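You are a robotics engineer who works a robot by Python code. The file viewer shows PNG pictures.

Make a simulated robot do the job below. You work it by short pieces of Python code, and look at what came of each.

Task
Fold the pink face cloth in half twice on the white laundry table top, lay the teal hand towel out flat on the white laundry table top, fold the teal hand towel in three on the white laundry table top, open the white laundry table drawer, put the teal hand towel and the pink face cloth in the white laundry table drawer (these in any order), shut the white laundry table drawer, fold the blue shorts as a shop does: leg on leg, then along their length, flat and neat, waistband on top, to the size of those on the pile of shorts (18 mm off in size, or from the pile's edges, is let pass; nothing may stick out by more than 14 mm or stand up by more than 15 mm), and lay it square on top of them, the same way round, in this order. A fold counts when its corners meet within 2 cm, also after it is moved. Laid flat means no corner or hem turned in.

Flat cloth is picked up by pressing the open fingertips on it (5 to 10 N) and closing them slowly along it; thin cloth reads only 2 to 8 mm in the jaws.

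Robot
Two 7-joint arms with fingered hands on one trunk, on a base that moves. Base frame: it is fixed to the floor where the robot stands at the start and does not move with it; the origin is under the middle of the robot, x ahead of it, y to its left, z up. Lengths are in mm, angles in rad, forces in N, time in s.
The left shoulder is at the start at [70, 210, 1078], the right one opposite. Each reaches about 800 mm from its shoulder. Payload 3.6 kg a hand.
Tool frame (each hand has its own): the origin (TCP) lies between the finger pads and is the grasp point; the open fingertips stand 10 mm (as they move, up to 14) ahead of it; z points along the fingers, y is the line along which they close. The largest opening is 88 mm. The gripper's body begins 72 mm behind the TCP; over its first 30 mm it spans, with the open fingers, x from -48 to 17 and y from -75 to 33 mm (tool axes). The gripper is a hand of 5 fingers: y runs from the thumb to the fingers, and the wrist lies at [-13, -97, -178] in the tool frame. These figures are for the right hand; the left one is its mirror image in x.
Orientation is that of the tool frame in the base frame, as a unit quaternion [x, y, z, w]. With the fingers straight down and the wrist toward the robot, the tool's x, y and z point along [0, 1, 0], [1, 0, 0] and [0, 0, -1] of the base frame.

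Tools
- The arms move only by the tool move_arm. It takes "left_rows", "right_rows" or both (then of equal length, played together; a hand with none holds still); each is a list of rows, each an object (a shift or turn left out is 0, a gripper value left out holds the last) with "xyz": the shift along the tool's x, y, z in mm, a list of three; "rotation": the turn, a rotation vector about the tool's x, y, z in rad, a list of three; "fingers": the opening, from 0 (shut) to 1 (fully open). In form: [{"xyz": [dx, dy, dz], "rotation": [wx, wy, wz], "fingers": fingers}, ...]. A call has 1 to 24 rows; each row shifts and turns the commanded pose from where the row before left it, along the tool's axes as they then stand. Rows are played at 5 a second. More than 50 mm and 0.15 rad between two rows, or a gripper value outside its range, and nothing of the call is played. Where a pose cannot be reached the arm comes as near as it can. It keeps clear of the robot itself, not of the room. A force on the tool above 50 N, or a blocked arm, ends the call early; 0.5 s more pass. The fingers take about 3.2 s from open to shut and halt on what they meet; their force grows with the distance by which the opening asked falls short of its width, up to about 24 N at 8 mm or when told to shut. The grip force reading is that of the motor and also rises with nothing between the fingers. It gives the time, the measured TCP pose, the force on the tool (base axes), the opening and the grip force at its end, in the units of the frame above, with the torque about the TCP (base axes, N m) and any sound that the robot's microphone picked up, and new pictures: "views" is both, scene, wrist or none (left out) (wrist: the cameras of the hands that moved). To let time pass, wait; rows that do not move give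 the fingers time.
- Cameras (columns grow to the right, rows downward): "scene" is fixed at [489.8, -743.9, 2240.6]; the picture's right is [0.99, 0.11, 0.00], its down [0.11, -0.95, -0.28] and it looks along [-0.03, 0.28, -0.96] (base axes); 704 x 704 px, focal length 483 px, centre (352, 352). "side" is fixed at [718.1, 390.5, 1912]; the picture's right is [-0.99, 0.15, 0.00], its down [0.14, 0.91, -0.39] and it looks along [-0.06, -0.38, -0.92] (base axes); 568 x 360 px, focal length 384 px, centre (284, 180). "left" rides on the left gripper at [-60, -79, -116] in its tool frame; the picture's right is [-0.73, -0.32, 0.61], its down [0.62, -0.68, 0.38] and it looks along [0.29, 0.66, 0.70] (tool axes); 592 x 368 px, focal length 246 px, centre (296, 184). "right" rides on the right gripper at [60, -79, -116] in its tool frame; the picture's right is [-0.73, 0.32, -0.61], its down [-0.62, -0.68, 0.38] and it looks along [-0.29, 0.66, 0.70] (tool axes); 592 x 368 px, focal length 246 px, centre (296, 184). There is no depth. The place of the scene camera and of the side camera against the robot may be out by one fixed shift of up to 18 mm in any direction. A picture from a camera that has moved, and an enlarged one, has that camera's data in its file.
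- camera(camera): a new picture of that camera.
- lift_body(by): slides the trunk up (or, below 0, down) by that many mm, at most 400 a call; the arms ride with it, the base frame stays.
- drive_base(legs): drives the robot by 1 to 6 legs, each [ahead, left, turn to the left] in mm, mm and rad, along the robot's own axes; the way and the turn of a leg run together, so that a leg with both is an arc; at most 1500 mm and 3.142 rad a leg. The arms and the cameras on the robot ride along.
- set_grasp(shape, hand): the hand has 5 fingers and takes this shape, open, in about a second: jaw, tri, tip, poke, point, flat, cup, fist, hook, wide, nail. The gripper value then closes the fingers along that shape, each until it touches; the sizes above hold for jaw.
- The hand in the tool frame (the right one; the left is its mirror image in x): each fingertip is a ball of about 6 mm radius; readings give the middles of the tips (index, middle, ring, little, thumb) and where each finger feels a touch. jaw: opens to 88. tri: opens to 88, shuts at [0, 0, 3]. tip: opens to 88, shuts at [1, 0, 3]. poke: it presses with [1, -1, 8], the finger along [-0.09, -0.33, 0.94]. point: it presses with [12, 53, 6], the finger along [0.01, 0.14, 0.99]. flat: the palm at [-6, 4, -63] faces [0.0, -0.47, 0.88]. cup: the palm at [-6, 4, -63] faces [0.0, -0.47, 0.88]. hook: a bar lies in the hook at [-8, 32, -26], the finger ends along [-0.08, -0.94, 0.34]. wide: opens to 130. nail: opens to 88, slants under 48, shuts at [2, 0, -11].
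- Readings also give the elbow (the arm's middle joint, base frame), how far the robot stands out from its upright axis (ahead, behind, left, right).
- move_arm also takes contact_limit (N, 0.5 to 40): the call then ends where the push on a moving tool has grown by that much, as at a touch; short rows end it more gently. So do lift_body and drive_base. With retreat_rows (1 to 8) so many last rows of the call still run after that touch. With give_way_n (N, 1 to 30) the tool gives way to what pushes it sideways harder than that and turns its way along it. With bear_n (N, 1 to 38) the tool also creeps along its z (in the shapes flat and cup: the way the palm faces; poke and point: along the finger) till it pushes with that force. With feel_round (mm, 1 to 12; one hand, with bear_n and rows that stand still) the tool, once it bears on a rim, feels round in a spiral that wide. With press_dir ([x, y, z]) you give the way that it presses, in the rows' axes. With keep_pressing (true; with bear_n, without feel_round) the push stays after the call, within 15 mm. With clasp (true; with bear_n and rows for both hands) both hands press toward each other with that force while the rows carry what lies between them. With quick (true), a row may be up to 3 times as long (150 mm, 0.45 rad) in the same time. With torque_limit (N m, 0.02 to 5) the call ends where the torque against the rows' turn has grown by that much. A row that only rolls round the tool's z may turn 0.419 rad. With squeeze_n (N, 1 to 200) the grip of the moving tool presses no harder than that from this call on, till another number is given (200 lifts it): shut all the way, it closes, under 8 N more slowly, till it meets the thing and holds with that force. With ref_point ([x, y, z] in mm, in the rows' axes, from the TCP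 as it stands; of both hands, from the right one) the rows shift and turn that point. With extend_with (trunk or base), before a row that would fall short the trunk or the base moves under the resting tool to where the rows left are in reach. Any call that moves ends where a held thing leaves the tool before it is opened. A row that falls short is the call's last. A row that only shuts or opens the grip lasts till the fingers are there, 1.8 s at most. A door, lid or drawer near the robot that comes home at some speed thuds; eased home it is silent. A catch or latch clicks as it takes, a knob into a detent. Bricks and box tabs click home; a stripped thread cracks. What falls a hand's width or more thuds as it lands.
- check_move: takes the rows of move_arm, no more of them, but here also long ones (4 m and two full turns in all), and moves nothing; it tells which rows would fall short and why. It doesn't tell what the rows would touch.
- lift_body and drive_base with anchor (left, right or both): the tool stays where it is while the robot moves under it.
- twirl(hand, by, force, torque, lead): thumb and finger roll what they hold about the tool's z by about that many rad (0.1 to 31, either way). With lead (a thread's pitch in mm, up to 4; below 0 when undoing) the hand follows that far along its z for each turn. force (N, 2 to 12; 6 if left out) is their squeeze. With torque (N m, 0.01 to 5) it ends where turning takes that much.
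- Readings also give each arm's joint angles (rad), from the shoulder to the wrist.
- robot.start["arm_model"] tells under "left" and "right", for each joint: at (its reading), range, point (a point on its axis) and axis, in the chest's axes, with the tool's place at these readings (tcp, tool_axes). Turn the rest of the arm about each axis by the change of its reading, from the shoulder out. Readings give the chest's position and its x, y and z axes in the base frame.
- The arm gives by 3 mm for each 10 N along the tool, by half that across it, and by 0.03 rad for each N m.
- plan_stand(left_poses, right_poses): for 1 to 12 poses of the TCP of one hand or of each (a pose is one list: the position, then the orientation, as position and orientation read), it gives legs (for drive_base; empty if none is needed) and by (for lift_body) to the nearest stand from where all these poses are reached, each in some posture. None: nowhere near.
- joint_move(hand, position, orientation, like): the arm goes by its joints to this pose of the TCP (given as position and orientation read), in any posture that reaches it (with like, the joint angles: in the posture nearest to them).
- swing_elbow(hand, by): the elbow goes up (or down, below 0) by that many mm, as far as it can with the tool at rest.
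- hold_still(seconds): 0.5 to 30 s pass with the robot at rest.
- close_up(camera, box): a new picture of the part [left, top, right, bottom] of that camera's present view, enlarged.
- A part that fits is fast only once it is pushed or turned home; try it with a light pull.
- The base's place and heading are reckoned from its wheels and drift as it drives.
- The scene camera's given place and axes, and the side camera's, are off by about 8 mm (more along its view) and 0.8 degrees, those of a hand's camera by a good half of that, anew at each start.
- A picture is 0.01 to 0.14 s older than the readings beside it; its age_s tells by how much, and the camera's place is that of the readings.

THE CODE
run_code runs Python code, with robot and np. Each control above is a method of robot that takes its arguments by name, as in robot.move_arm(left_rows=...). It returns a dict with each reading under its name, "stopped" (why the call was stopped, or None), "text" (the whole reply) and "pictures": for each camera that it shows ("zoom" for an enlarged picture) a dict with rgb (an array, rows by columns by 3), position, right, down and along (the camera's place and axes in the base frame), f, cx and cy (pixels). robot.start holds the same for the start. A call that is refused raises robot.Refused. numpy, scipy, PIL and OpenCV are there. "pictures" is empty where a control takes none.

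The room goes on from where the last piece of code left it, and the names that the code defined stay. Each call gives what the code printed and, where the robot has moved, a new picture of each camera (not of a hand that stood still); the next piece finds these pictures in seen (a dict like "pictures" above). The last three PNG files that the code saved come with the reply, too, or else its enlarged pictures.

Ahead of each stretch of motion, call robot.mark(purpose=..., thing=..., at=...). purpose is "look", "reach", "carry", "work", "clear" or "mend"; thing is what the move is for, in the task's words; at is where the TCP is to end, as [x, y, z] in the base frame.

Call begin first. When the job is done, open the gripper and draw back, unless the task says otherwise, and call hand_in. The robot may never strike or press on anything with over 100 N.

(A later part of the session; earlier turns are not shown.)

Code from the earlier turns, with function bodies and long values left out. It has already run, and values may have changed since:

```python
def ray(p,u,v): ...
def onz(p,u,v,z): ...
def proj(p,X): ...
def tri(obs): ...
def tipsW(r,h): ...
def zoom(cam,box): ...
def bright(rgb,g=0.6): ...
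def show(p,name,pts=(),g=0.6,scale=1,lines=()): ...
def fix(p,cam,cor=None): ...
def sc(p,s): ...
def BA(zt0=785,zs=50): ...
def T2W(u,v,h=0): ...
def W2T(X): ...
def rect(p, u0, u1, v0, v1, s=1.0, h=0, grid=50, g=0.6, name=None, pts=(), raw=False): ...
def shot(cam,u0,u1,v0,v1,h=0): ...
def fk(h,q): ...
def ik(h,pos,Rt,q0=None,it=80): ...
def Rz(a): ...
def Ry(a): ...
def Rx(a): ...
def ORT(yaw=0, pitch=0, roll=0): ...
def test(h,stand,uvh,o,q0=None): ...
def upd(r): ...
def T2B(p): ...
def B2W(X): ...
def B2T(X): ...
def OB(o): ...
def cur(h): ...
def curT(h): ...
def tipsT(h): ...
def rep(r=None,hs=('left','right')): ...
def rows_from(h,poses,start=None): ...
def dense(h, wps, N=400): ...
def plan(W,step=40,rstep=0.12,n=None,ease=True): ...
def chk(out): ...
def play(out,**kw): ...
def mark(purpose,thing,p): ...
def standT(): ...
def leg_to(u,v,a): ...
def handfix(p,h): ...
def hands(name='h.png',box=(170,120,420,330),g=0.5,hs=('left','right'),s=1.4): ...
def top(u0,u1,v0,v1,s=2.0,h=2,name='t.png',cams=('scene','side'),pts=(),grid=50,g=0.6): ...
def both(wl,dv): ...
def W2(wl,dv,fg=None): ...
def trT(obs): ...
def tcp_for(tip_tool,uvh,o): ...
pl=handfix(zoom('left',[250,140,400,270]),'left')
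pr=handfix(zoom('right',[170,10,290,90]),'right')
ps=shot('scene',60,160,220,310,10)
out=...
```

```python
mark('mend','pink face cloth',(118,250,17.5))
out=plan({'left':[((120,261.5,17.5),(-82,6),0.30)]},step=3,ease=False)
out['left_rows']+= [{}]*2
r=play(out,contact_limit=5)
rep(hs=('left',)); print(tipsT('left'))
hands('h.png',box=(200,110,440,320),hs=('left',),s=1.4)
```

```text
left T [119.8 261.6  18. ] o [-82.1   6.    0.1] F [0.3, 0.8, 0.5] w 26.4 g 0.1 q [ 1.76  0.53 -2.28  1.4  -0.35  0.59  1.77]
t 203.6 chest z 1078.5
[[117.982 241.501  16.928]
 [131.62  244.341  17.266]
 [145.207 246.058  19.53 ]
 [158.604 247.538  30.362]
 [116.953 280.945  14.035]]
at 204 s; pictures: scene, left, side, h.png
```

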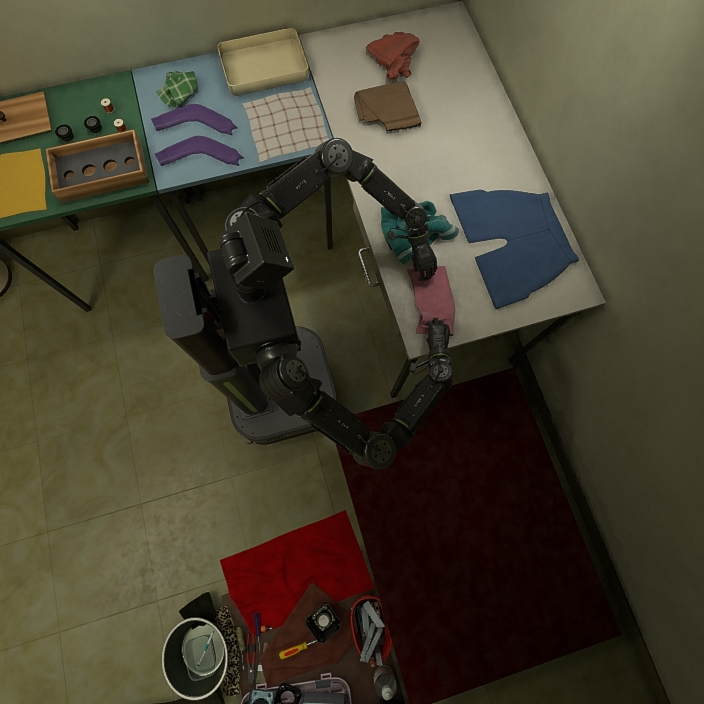

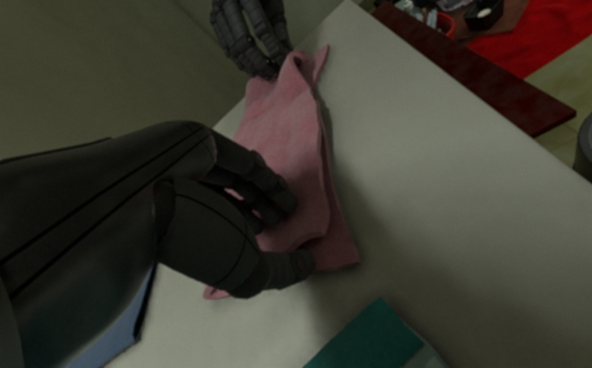

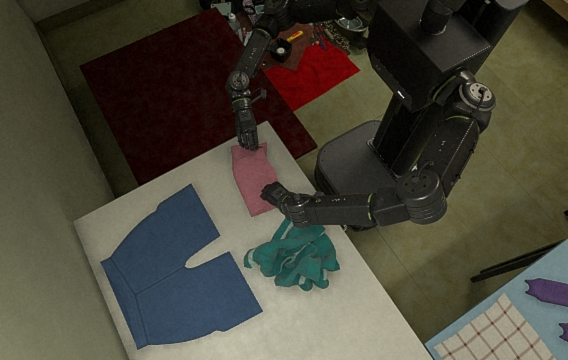

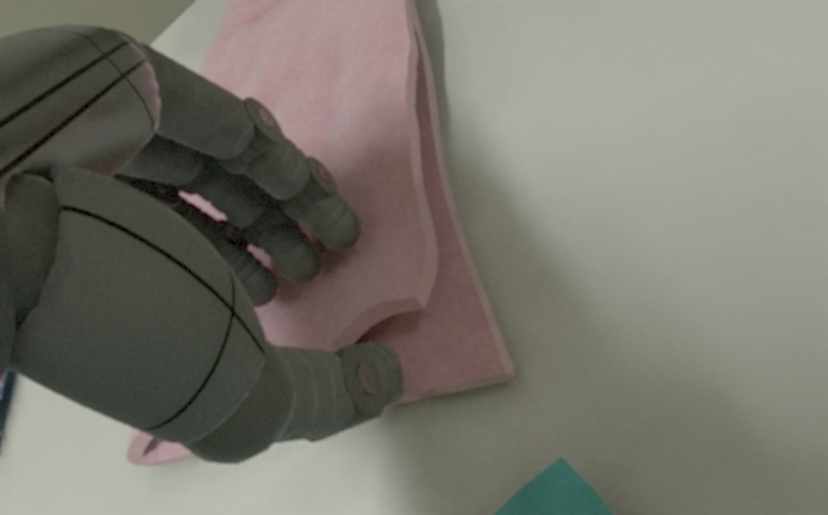

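```python
W=[((120,261.6,16.8),(-82,6),0.30)]
for i,fo in enumerate([0.24,0.18,0.12,0.06,0.0]):
    d=2.5*(i+1)
    W.append(((120+d*0.139,261.6-d*0.99,16.8+0.2*i),(-82,6),fo))
out=plan({'left':W},n=[1]*6,ease=False) if False else plan({'left':W},step=5,ease=False)
print(len(out['left_rows']))
out['left_rows']+=[{'fingers':0.0}]*3
r=play(out,squeeze_n=5)
rep(hs=('left',)); print(tipsT('left'))
hands('h.png',box=(200,110,440,320),hs=('left',),s=1.4)
```

```text
3
left T [122.4 249.   18. ] o [-82.    6.2  -0.5] F [-0.1, 1.2, 2.6] w 0.0 g 4.5 q [ 1.75  0.5  -2.27  1.37 -0.34  0.6   1.78]
t 205.2 chest z 1078.5
[[116.303 243.144  14.975]
 [131.814 246.993  14.354]
 [144.304 253.194  17.785]
 [156.732 255.218  27.702]
 [121.451 259.574  12.727]]
at 205 s; pictures: scene, left, side, h.png
```

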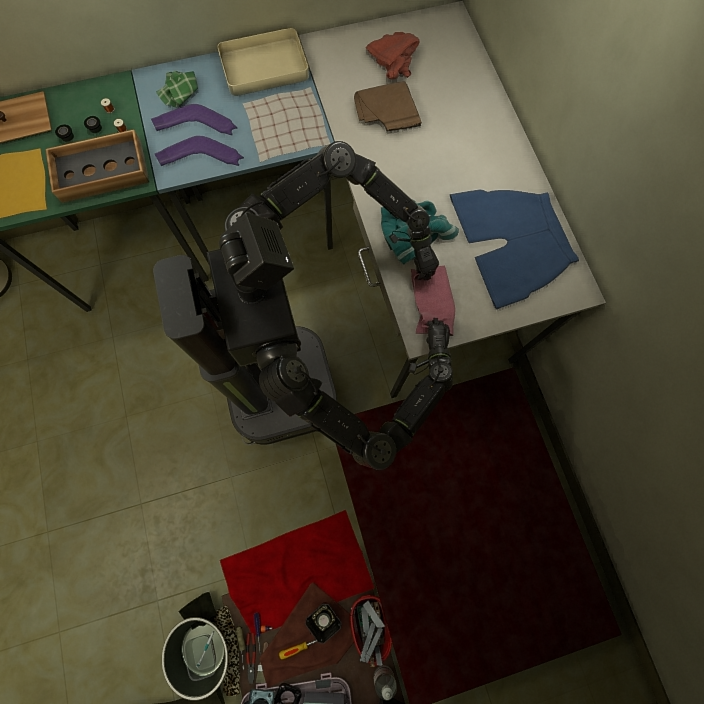

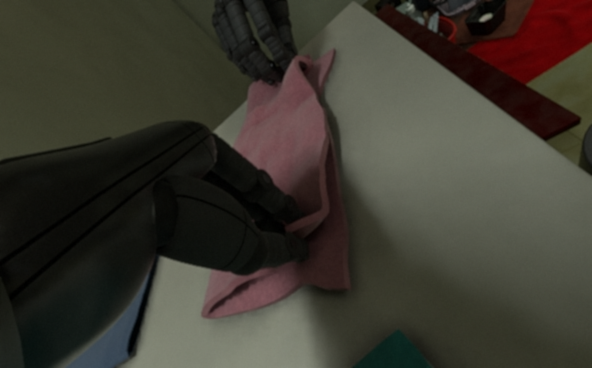

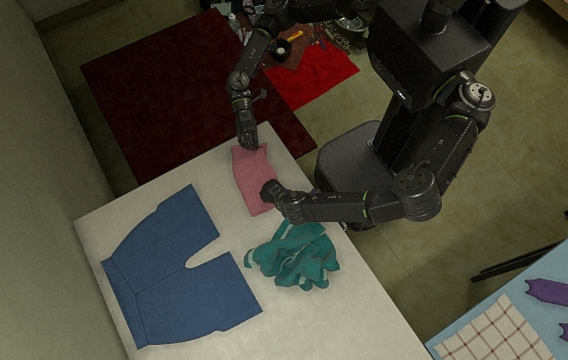

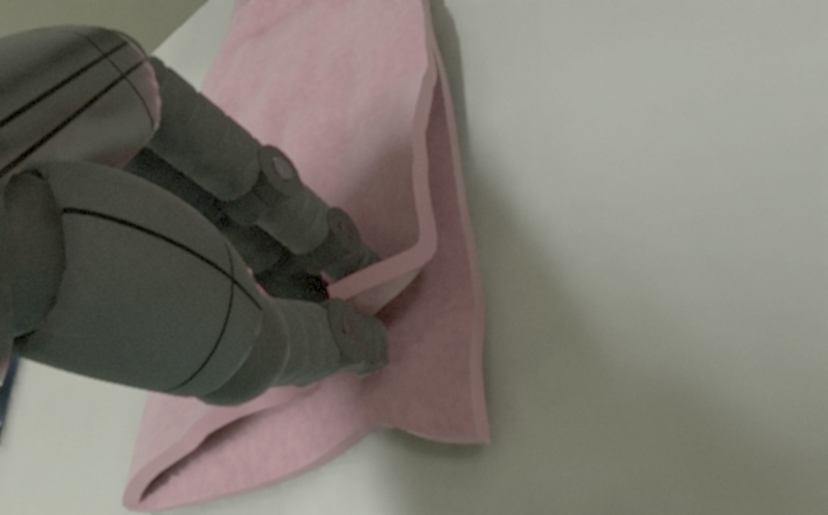

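```python
mark('mend','pink face cloth',(130,266,70))
out=plan({'left':[((124,252,32),(-82,10),0),((132,264,68),(-82,18),0)],'right':[((95,70,34),(72,35),0),((105,62,62),(72,30),0)]},step=12,rstep=.08)
print(len(out['left_rows']))
r=play(out)
rep()
hands('h.png',box=(120,40,480,360),s=1.0)
top(0,260,-20,340,2.5,4,'t.png')
```

```text
7
left T [131.5 264.3  68. ] o [-81.9  18.1   0.1] F [0.0, 0.6, 0.8] w 0.0 g 5.1 q [ 1.71  0.66 -2.1   1.38 -0.26  0.68  1.64]
right T [104.9  62.2  62. ] o [72.5 30.1 -0.5] F [-0.5, 0.0, -0.6] w 4.2 g 5.0 q [ 1.02  0.89 -1.19  1.58 -0.9   0.7   1.97]
t 207.2 chest z 1078.5
at 207 s; pictures: scene, right, left, side, h.png, t.png
```

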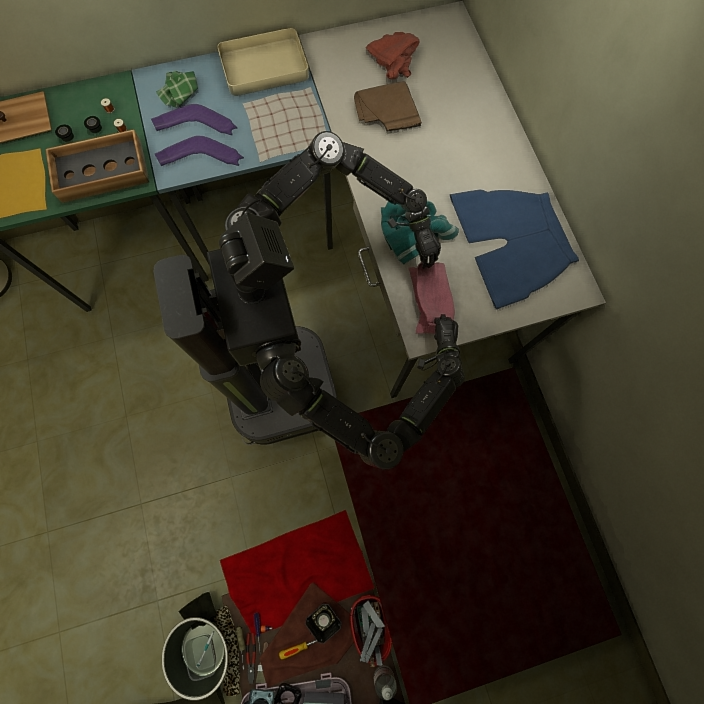

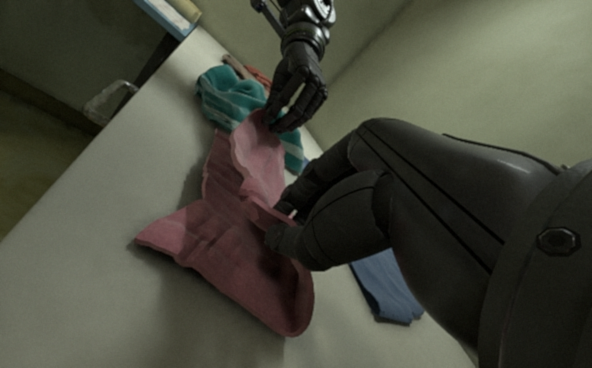

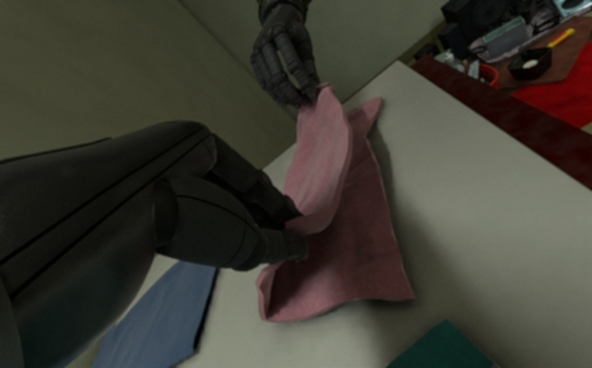

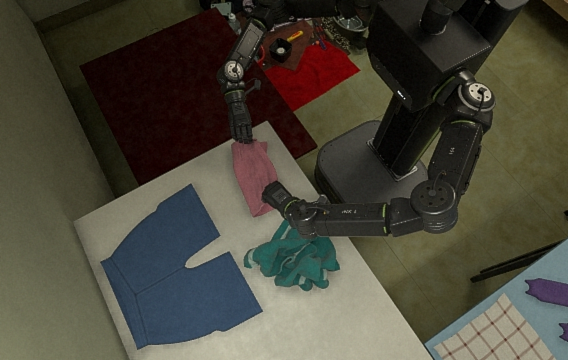

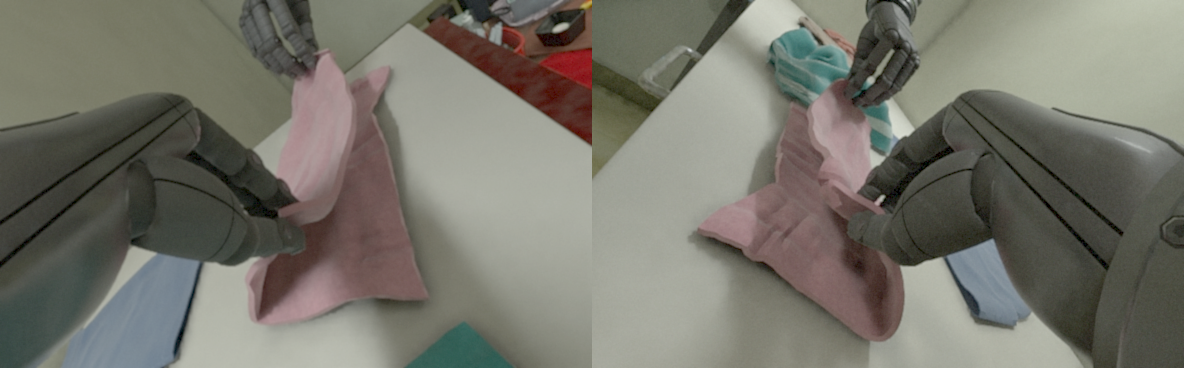

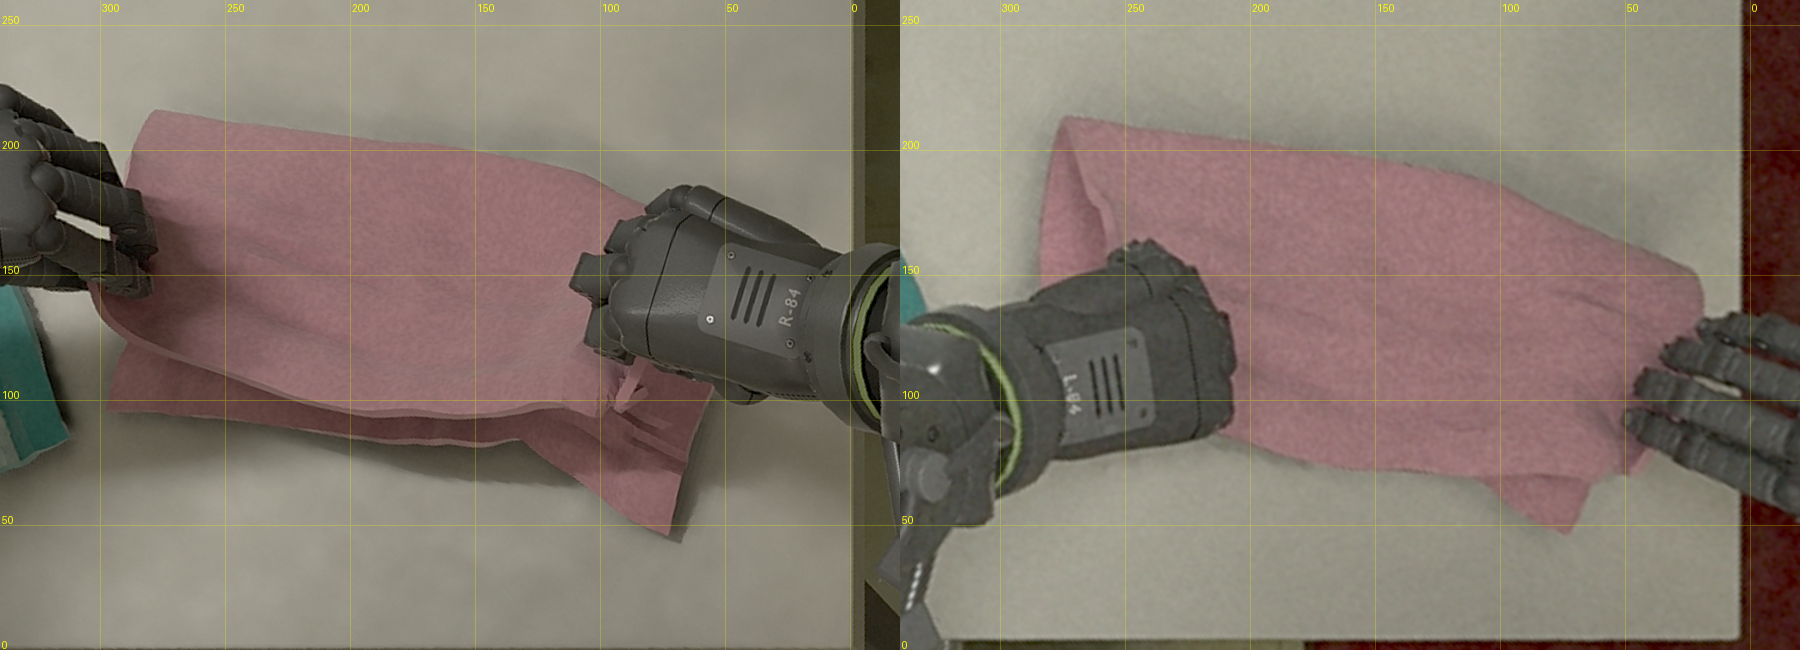

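```python
pl=handfix(zoom('left',[240,50,440,174]),'left')
pr=handfix(zoom('right',[120,150,320,274]),'right')
ps=shot('scene',30,140,40,140,30)
show(pl,'a.png',g=0.5,scale=1.5);show(pr,'b.png',g=0.5,scale=1.5);show(ps,'c.png',g=0.6)
```

```text
at 207 s; pictures: a.png, b.png, c.png
```

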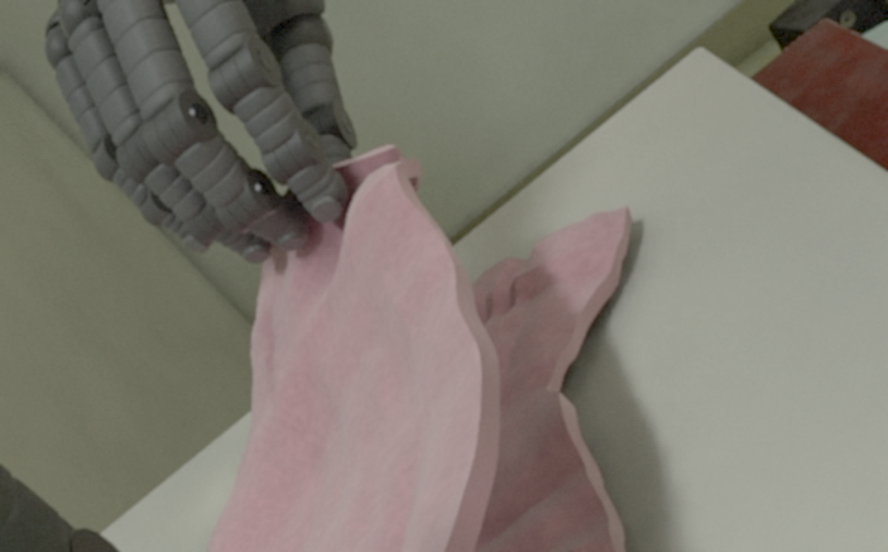

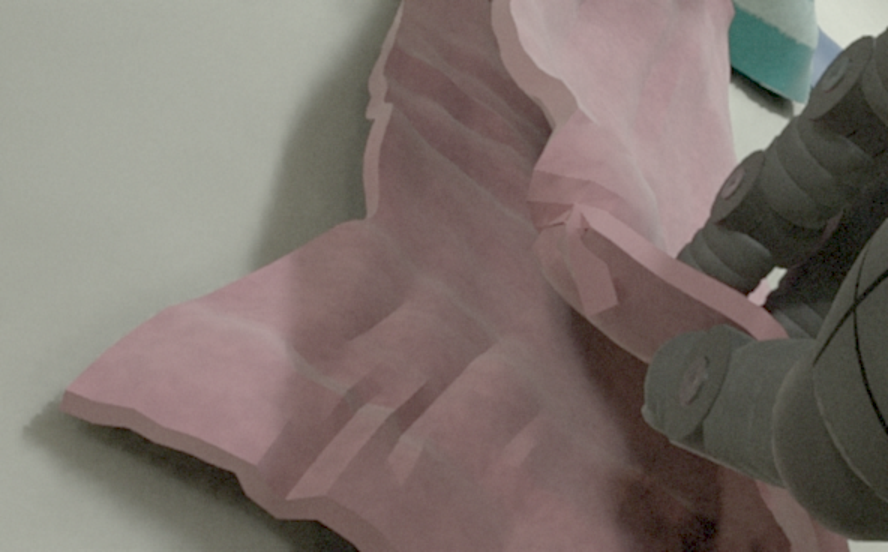

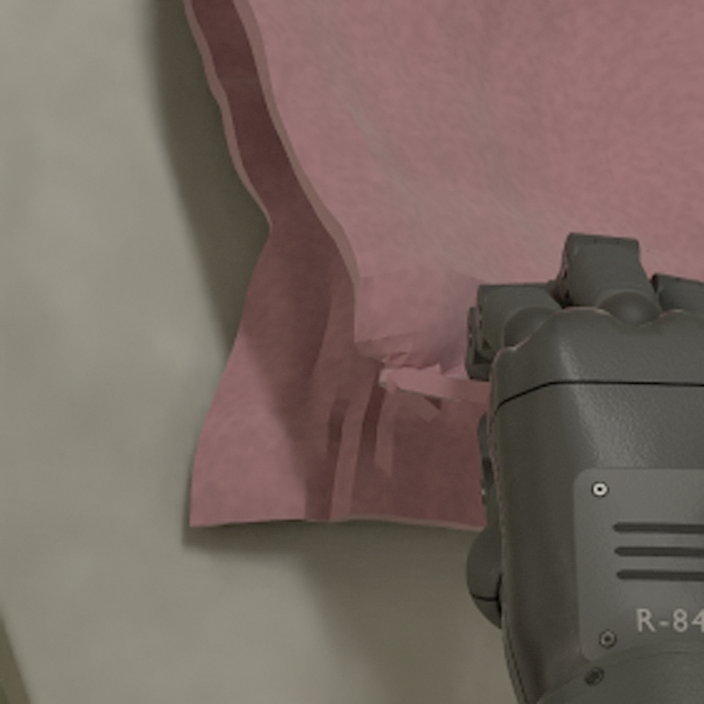

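```python
k=1/1.5
print('apex',trT([(pr,580*k,208*k),(ps,385,375),(pl,398*k,150*k)]))
print('C',trT([(pr,600*k,310*k),(ps,435,415)]))
print('BR',trT([(pr,65*k,398*k),(ps,192,525),(pl,628*k,210*k)]))
print('kink',trT([(pr,368*k,218*k),(ps,270,228),(pl,560*k,392*k)]))
pl=handfix(zoom('left',[240,190,440,314]),'left')
pr=handfix(zoom('right',[190,90,320,170]),'right')
ps=shot('scene',70,180,230,330,30)
show(pl,'a.png',g=0.5,scale=1.5);show(pr,'b.png',g=0.5,scale=1.5);show(ps,'c.png',g=0.6)
```

```text
apex (array([82.4, 77.5, 59.8]), [0.8, 1.4, 1.0])
C (array([89.6, 67.5, 54.5]), [0.1, 0.1])
BR (array([47. , 72.4,  5. ]), [0.7, 1.1, 1.8])
kink (array([ 83.3, 130.8,   7.8]), [0.2, 0.5, 0.5])
at 207 s; pictures: a.png, b.png, c.png
```

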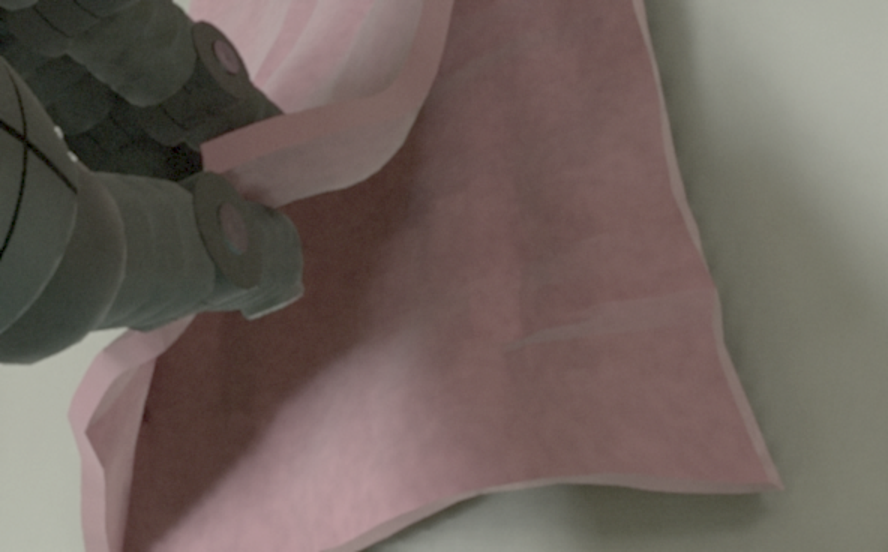

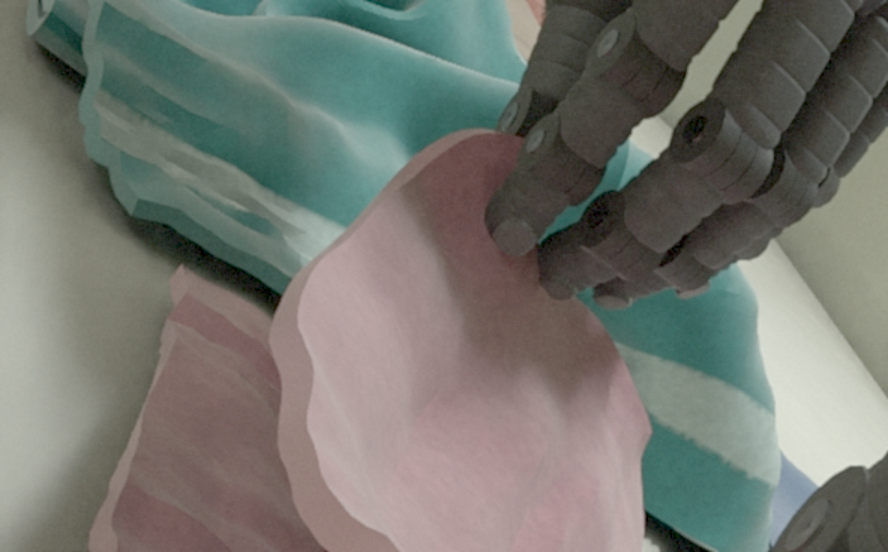

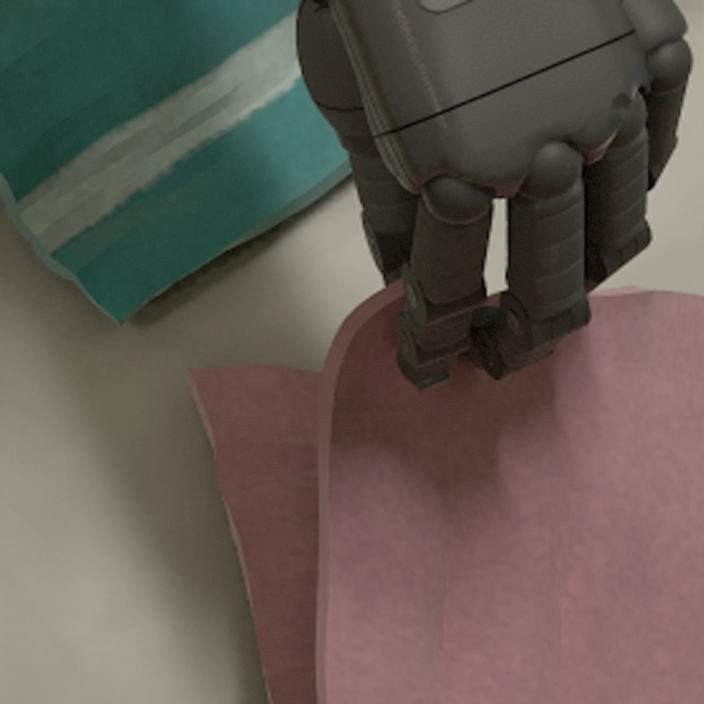

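```python
mark('mend','pink face cloth',(110,276,30))
out=plan({'left':[((132,270,82),(-82,20),0),((120,274,66),(-82,20),0),((111,276,34),(-82,18),0)],'right':[((100,64,78),(74,28),0),((82,68,64),(76,28),0),((68,71,32),(76,28),0)]},step=12,rstep=.08)
print(len(out['left_rows']))
r=play(out)
rep()
hands('h.png',box=(120,40,480,360),s=1.0)
top(0,260,-20,340,2.5,4,'t.png')
```

```text
9
left T [111.1 275.7  33.7] o [-82.   17.9  -0.1] F [0.2, 0.4, 1.6] w 0.0 g 4.9 q [ 1.65  0.71 -2.11  1.45 -0.28  0.64  1.59]
right T [67.6 70.7 31.6] o [75.8 28.2  0.3] F [0.4, 0.5, -1.0] w 4.2 g 4.6 q [ 0.97  0.92 -1.23  1.66 -0.92  0.68  1.94]
t 209.5 chest z 1078.5
at 210 s; pictures: scene, right, left, side, h.png, t.png
```

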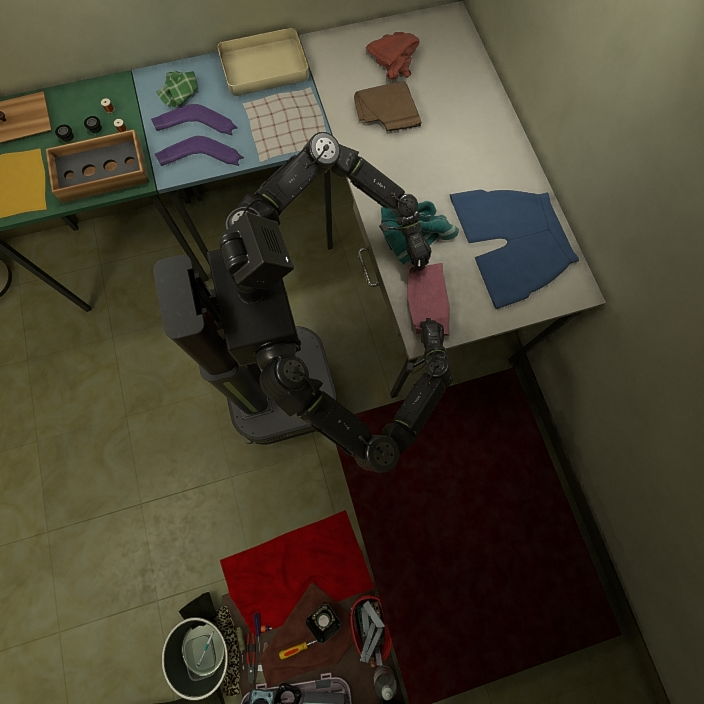

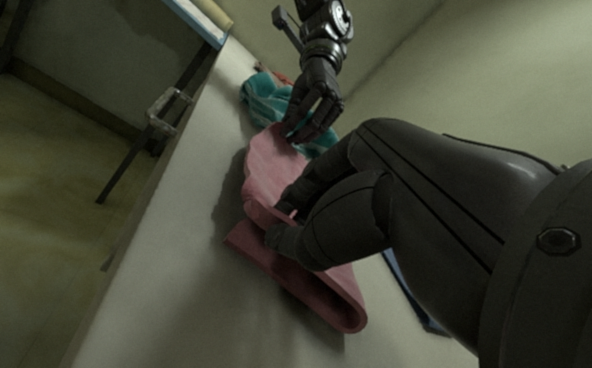

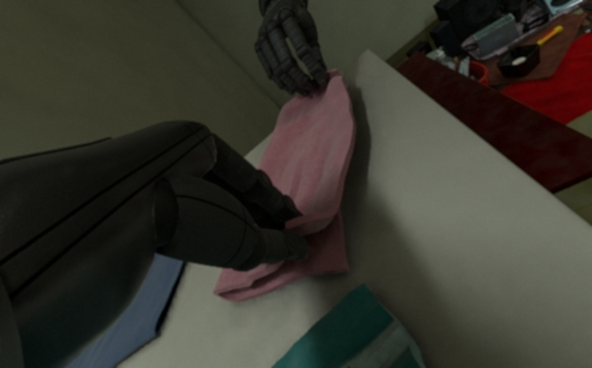

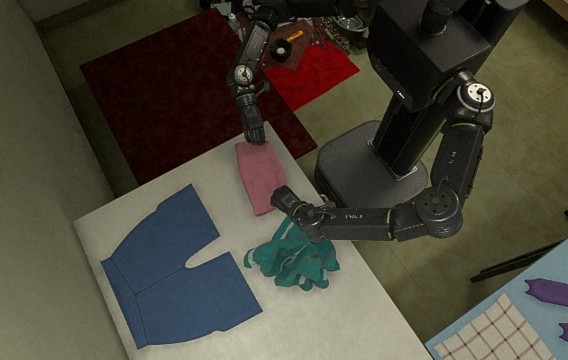

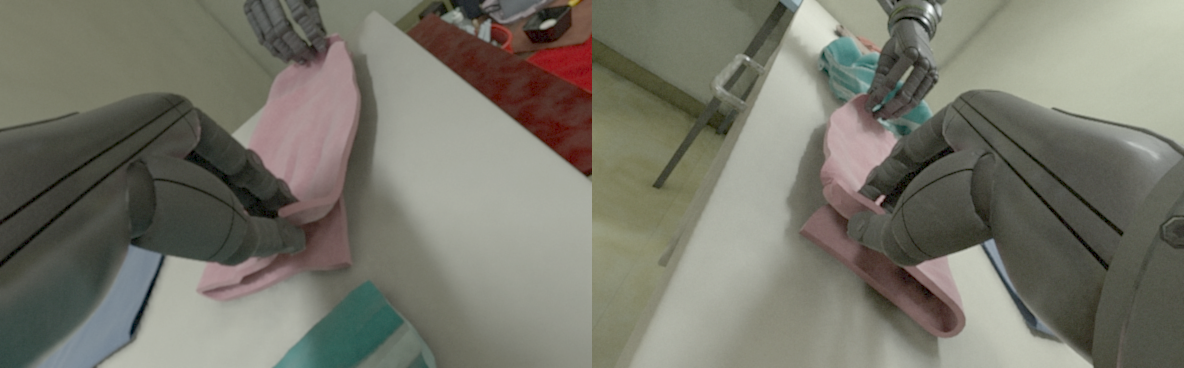

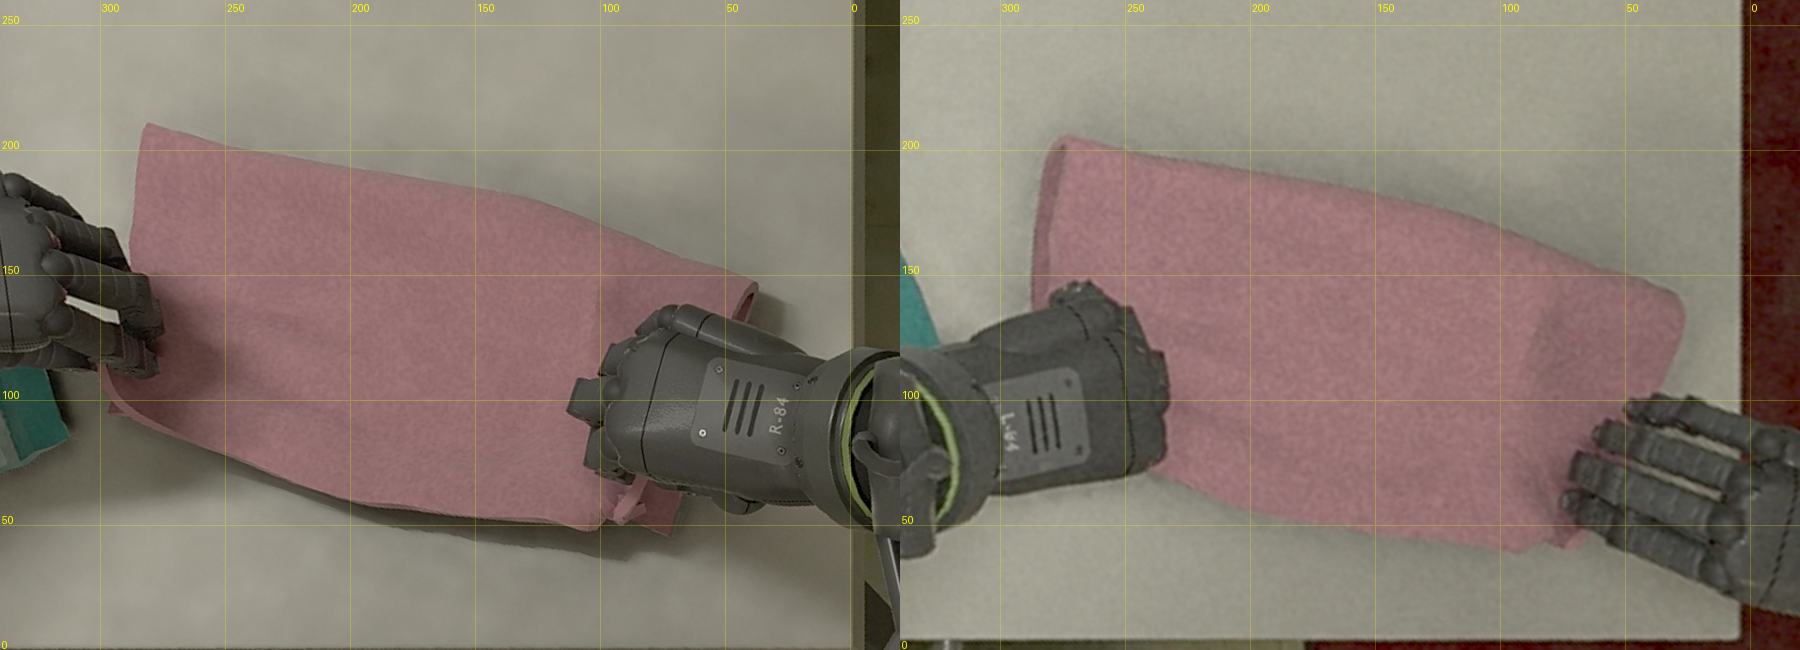

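```python
mark('mend','pink face cloth',(109,288,23))
out=plan({'left':[((110,277,21),(-82,10),0)],'right':[((66.5,70,21),(76,18),0)]},step=5,rstep=.06)
r=play(out)
out=plan({'left':[((108.5,287,21.5),(-82,3),0.25)],'right':[((64.5,61,22),(76,4),0.25)]},n=5,ease=False)
for k_ in out: out[k_]+= [{}]
r=play(out)
rep()
hands('h.png',box=(200,110,440,320),s=1.2)
top(0,260,-20,340,2.5,8,'t.png')
```

```text
left T [108.2 286.6  20.9] o [-82.    2.9   0.2] F [0.9, 0.8, 0.5] w 22.5 g 0.0 q [ 1.8   0.6  -2.29  1.47 -0.48  0.6   1.87]
right T [64.3 61.2 21.7] o [76.   4.  -0.3] F [-0.3, -0.3, -0.3] w 20.1 g 0.2 q [ 1.29  0.86 -1.52  1.72 -1.36  0.82  2.48]
t 212.4 chest z 1078.3
at 212 s; pictures: scene, right, left, side, h.png, t.png
```

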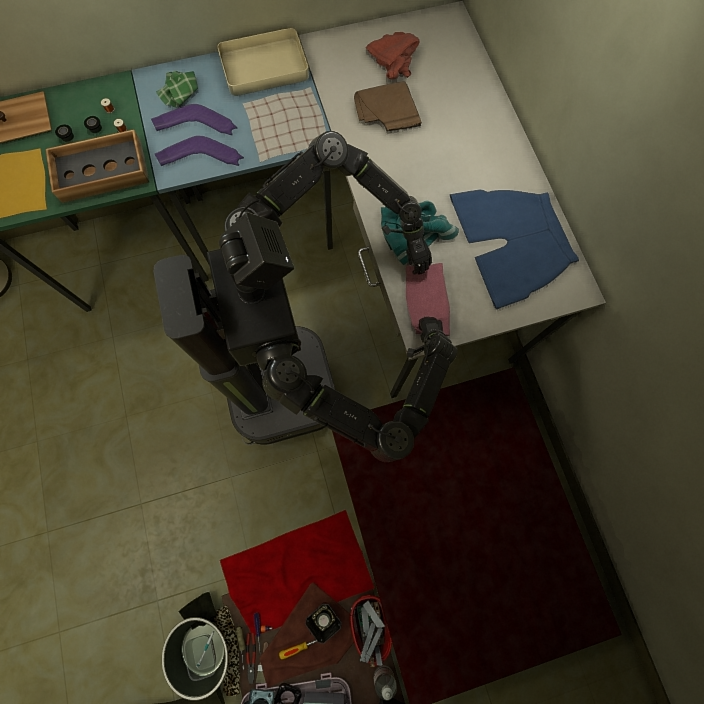

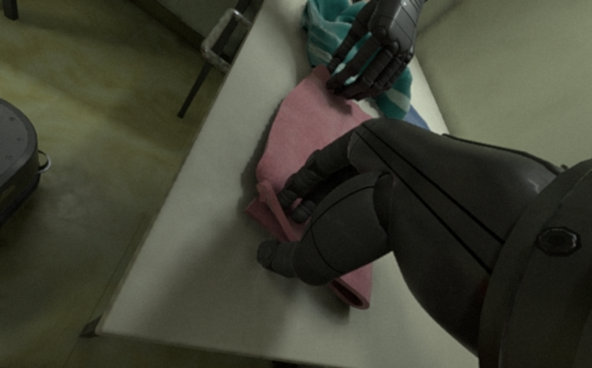

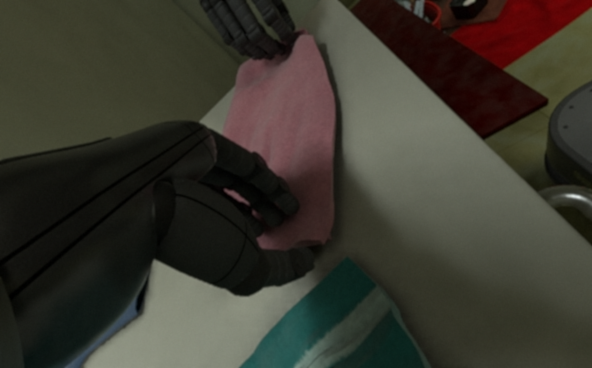

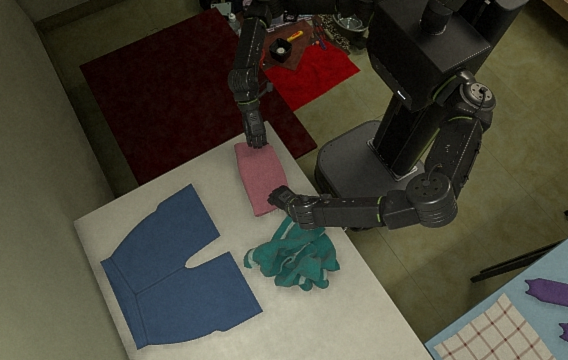

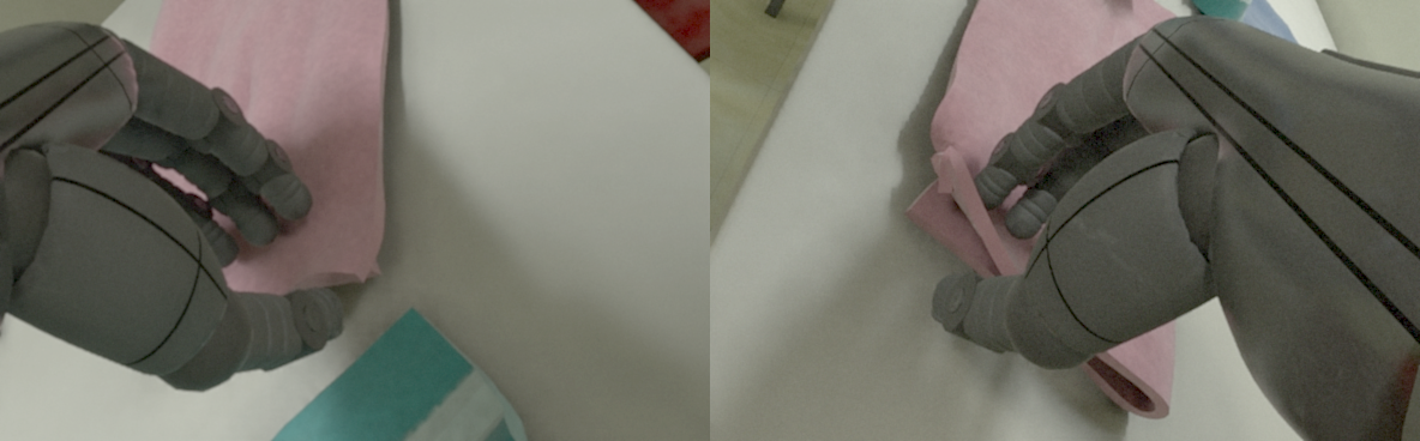

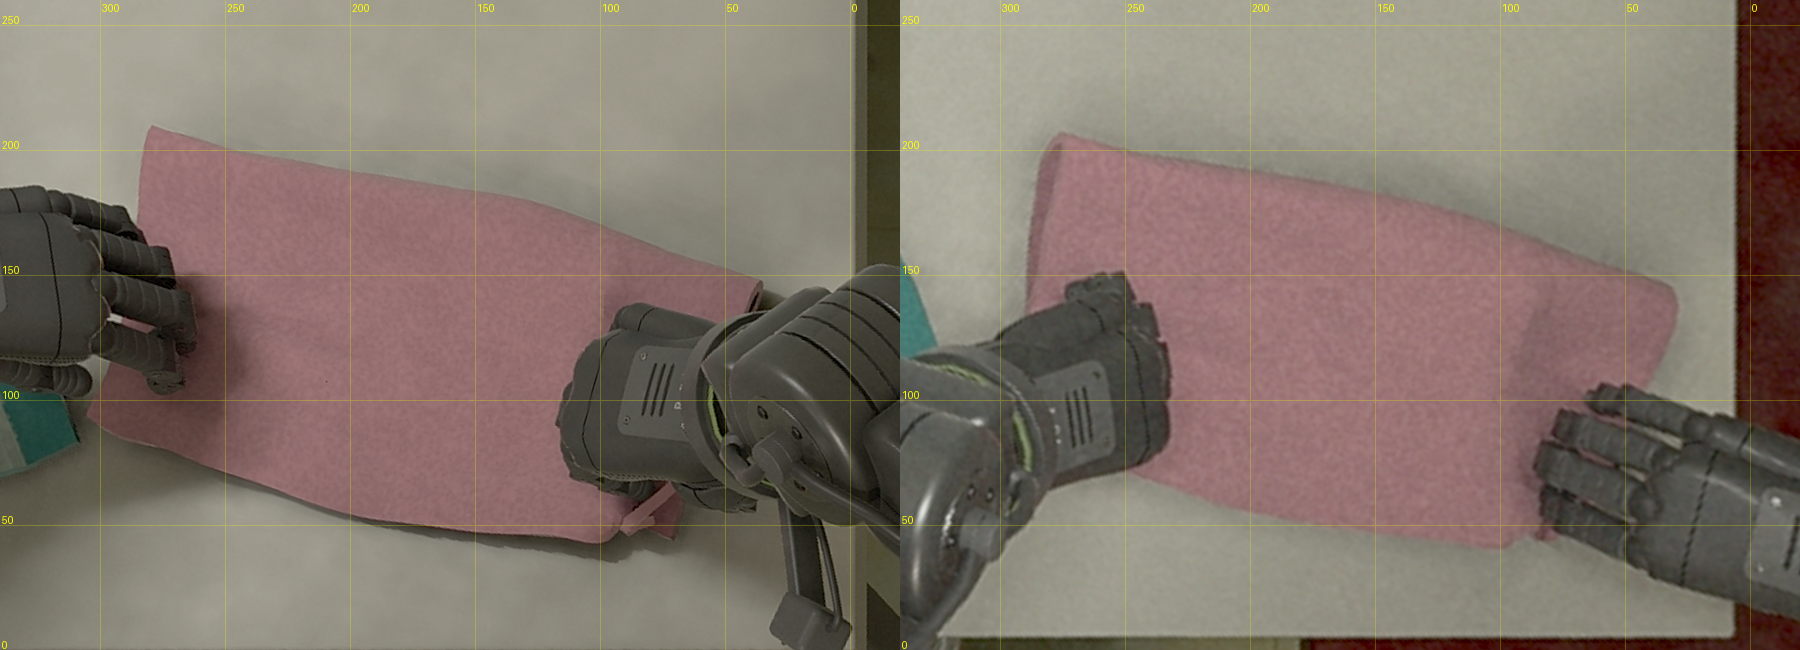

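```python
mark('work','pink face cloth',(59,40,20))
out=plan({'right':[((63,56,20),(76,3),0.25),((59,39,20),(76,3),0.25),((62,36,48),(77,0),0.28)]},step=7)
r=play(out)
hands('h.png',box=(170,100,440,320),hs=('right',),s=1.2)
mark('reach','pink face cloth',(190,190,90))
out=plan({'right':[((100,60,95),(80,-4),0.3),((185,180,95),(84,-10),0.3)]},step=35)
print(chk(out))
r=play(out)
rep()
top(0,260,-20,340,2.5,8,'t.png')
```

```text
9 rows: every row is in reach
right fingertips at the last pose, as now bent (base frame): [[759.0, -59.0, 867.0], [775.0, -56.0, 868.0], [787.0, -51.0, 872.0], [798.0, -44.0, 881.0], [775.0, -93.0, 875.0]]
{'stopped': None, 'text': 'every row is in reach\nright fingertips at the last pose, as now bent (base frame): [[759.0, -59.0, 867.0], [775.0, -56.0, 868.0], [787.0, -51.0, 872.0], [798.0, -44.0, 881.0], [775.0, -93.0, 875.0]]', 'every row is in reach': '', 'right fingertips at the last pose, as now bent (base frame)': [[759.0, -59.0, 867.0], [775.0, -56.0, 868.0], [787.0, -51.0, 872.0], [798.0, -44.0, 881.0], [775.0, -93.0, 875.0]], 'pictures': {}}
left T [108.6 287.7  20.9] o [-82.    3.    0.2] F [0.5, 0.5, 0.4] w 22.5 g 0.1 q [ 1.8   0.6  -2.29  1.47 -0.48  0.6   1.87]
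right T [185.9 179.9  94.8] o [ 84.  -10.5  -0.1] F [-0.2, -0.6, -0.2] w 24.0 g 0.1 q [ 1.53  0.07 -1.5   0.7  -1.29  1.28  2.23]
t 217.9 chest z 1078.3
at 218 s; pictures: scene, right, side, h.png, t.png
```

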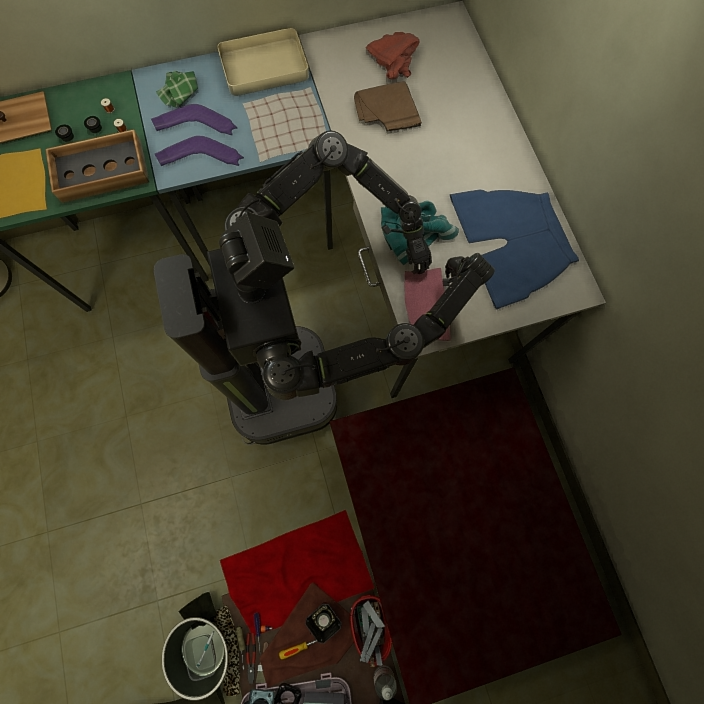

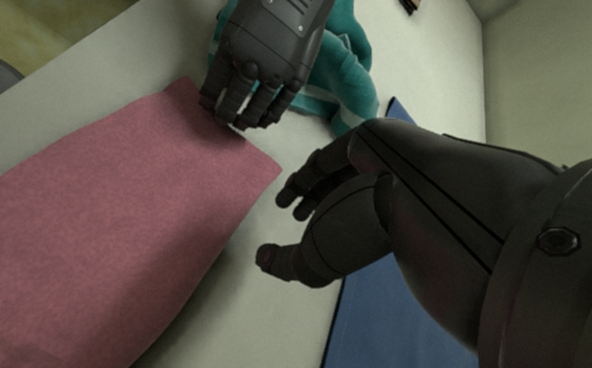

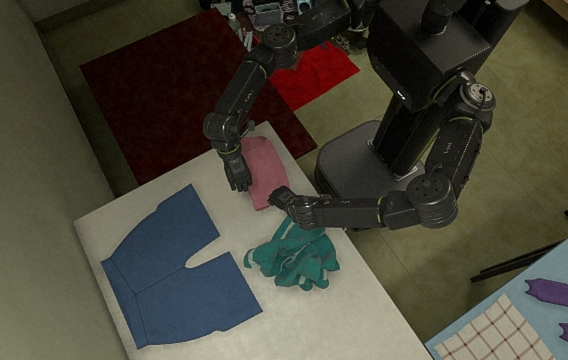

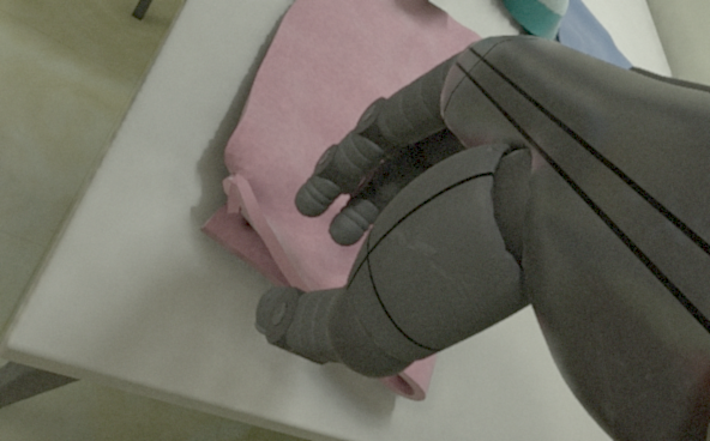

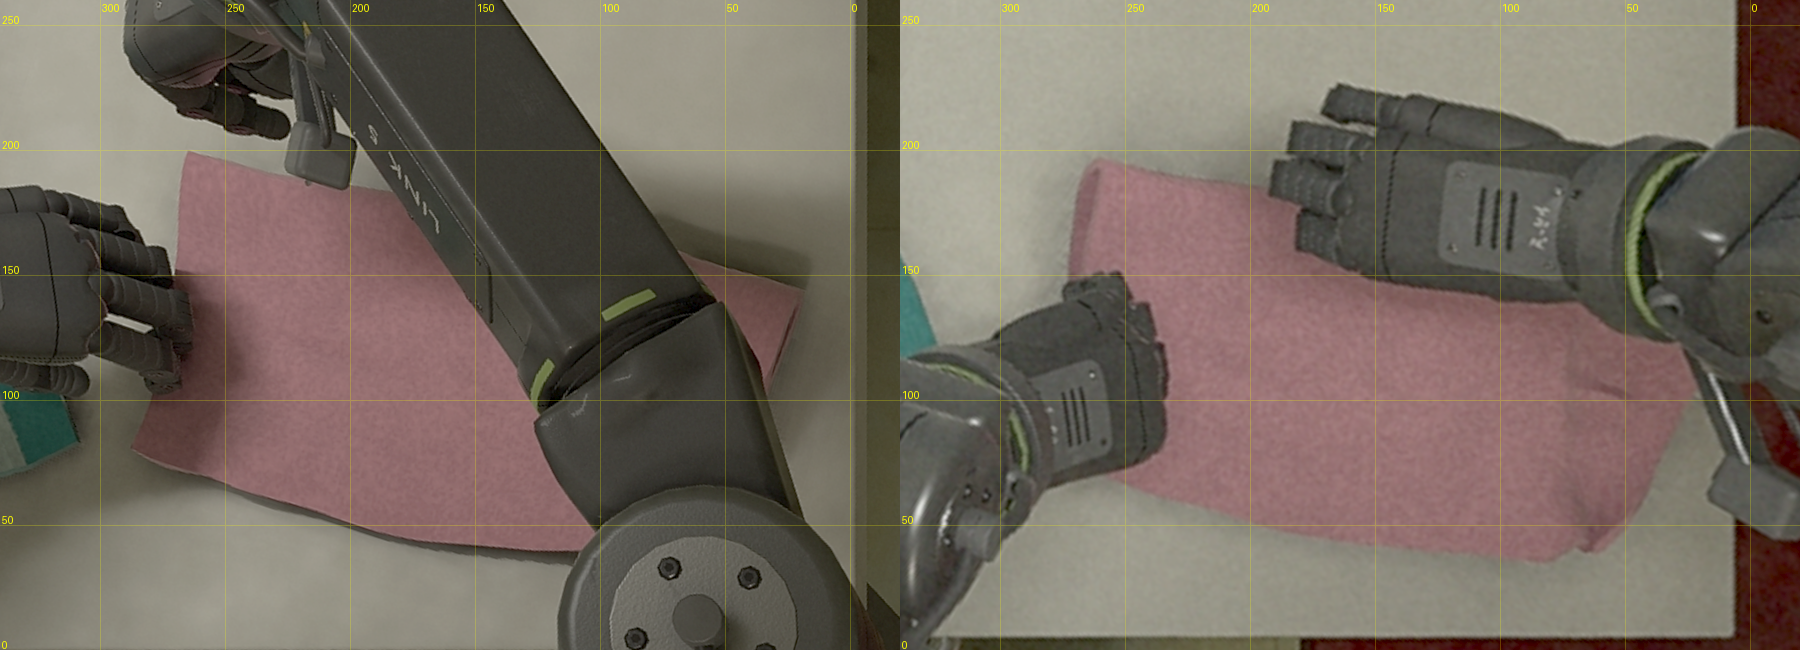

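```python
pl=handfix(zoom('left',[230,20,350,95]),'left')
pd=shot('side',10,110,10,110,10)
pl2=handfix(zoom('left',[220,150,400,262]),'left')
show(pl,'a.png',g=0.5,scale=1.5);show(pd,'b.png',g=0.5,scale=1.5);show(pl2,'c.png',g=0.5,scale=1.5)
```

```text
at 218 s; pictures: a.png, b.png, c.png
```

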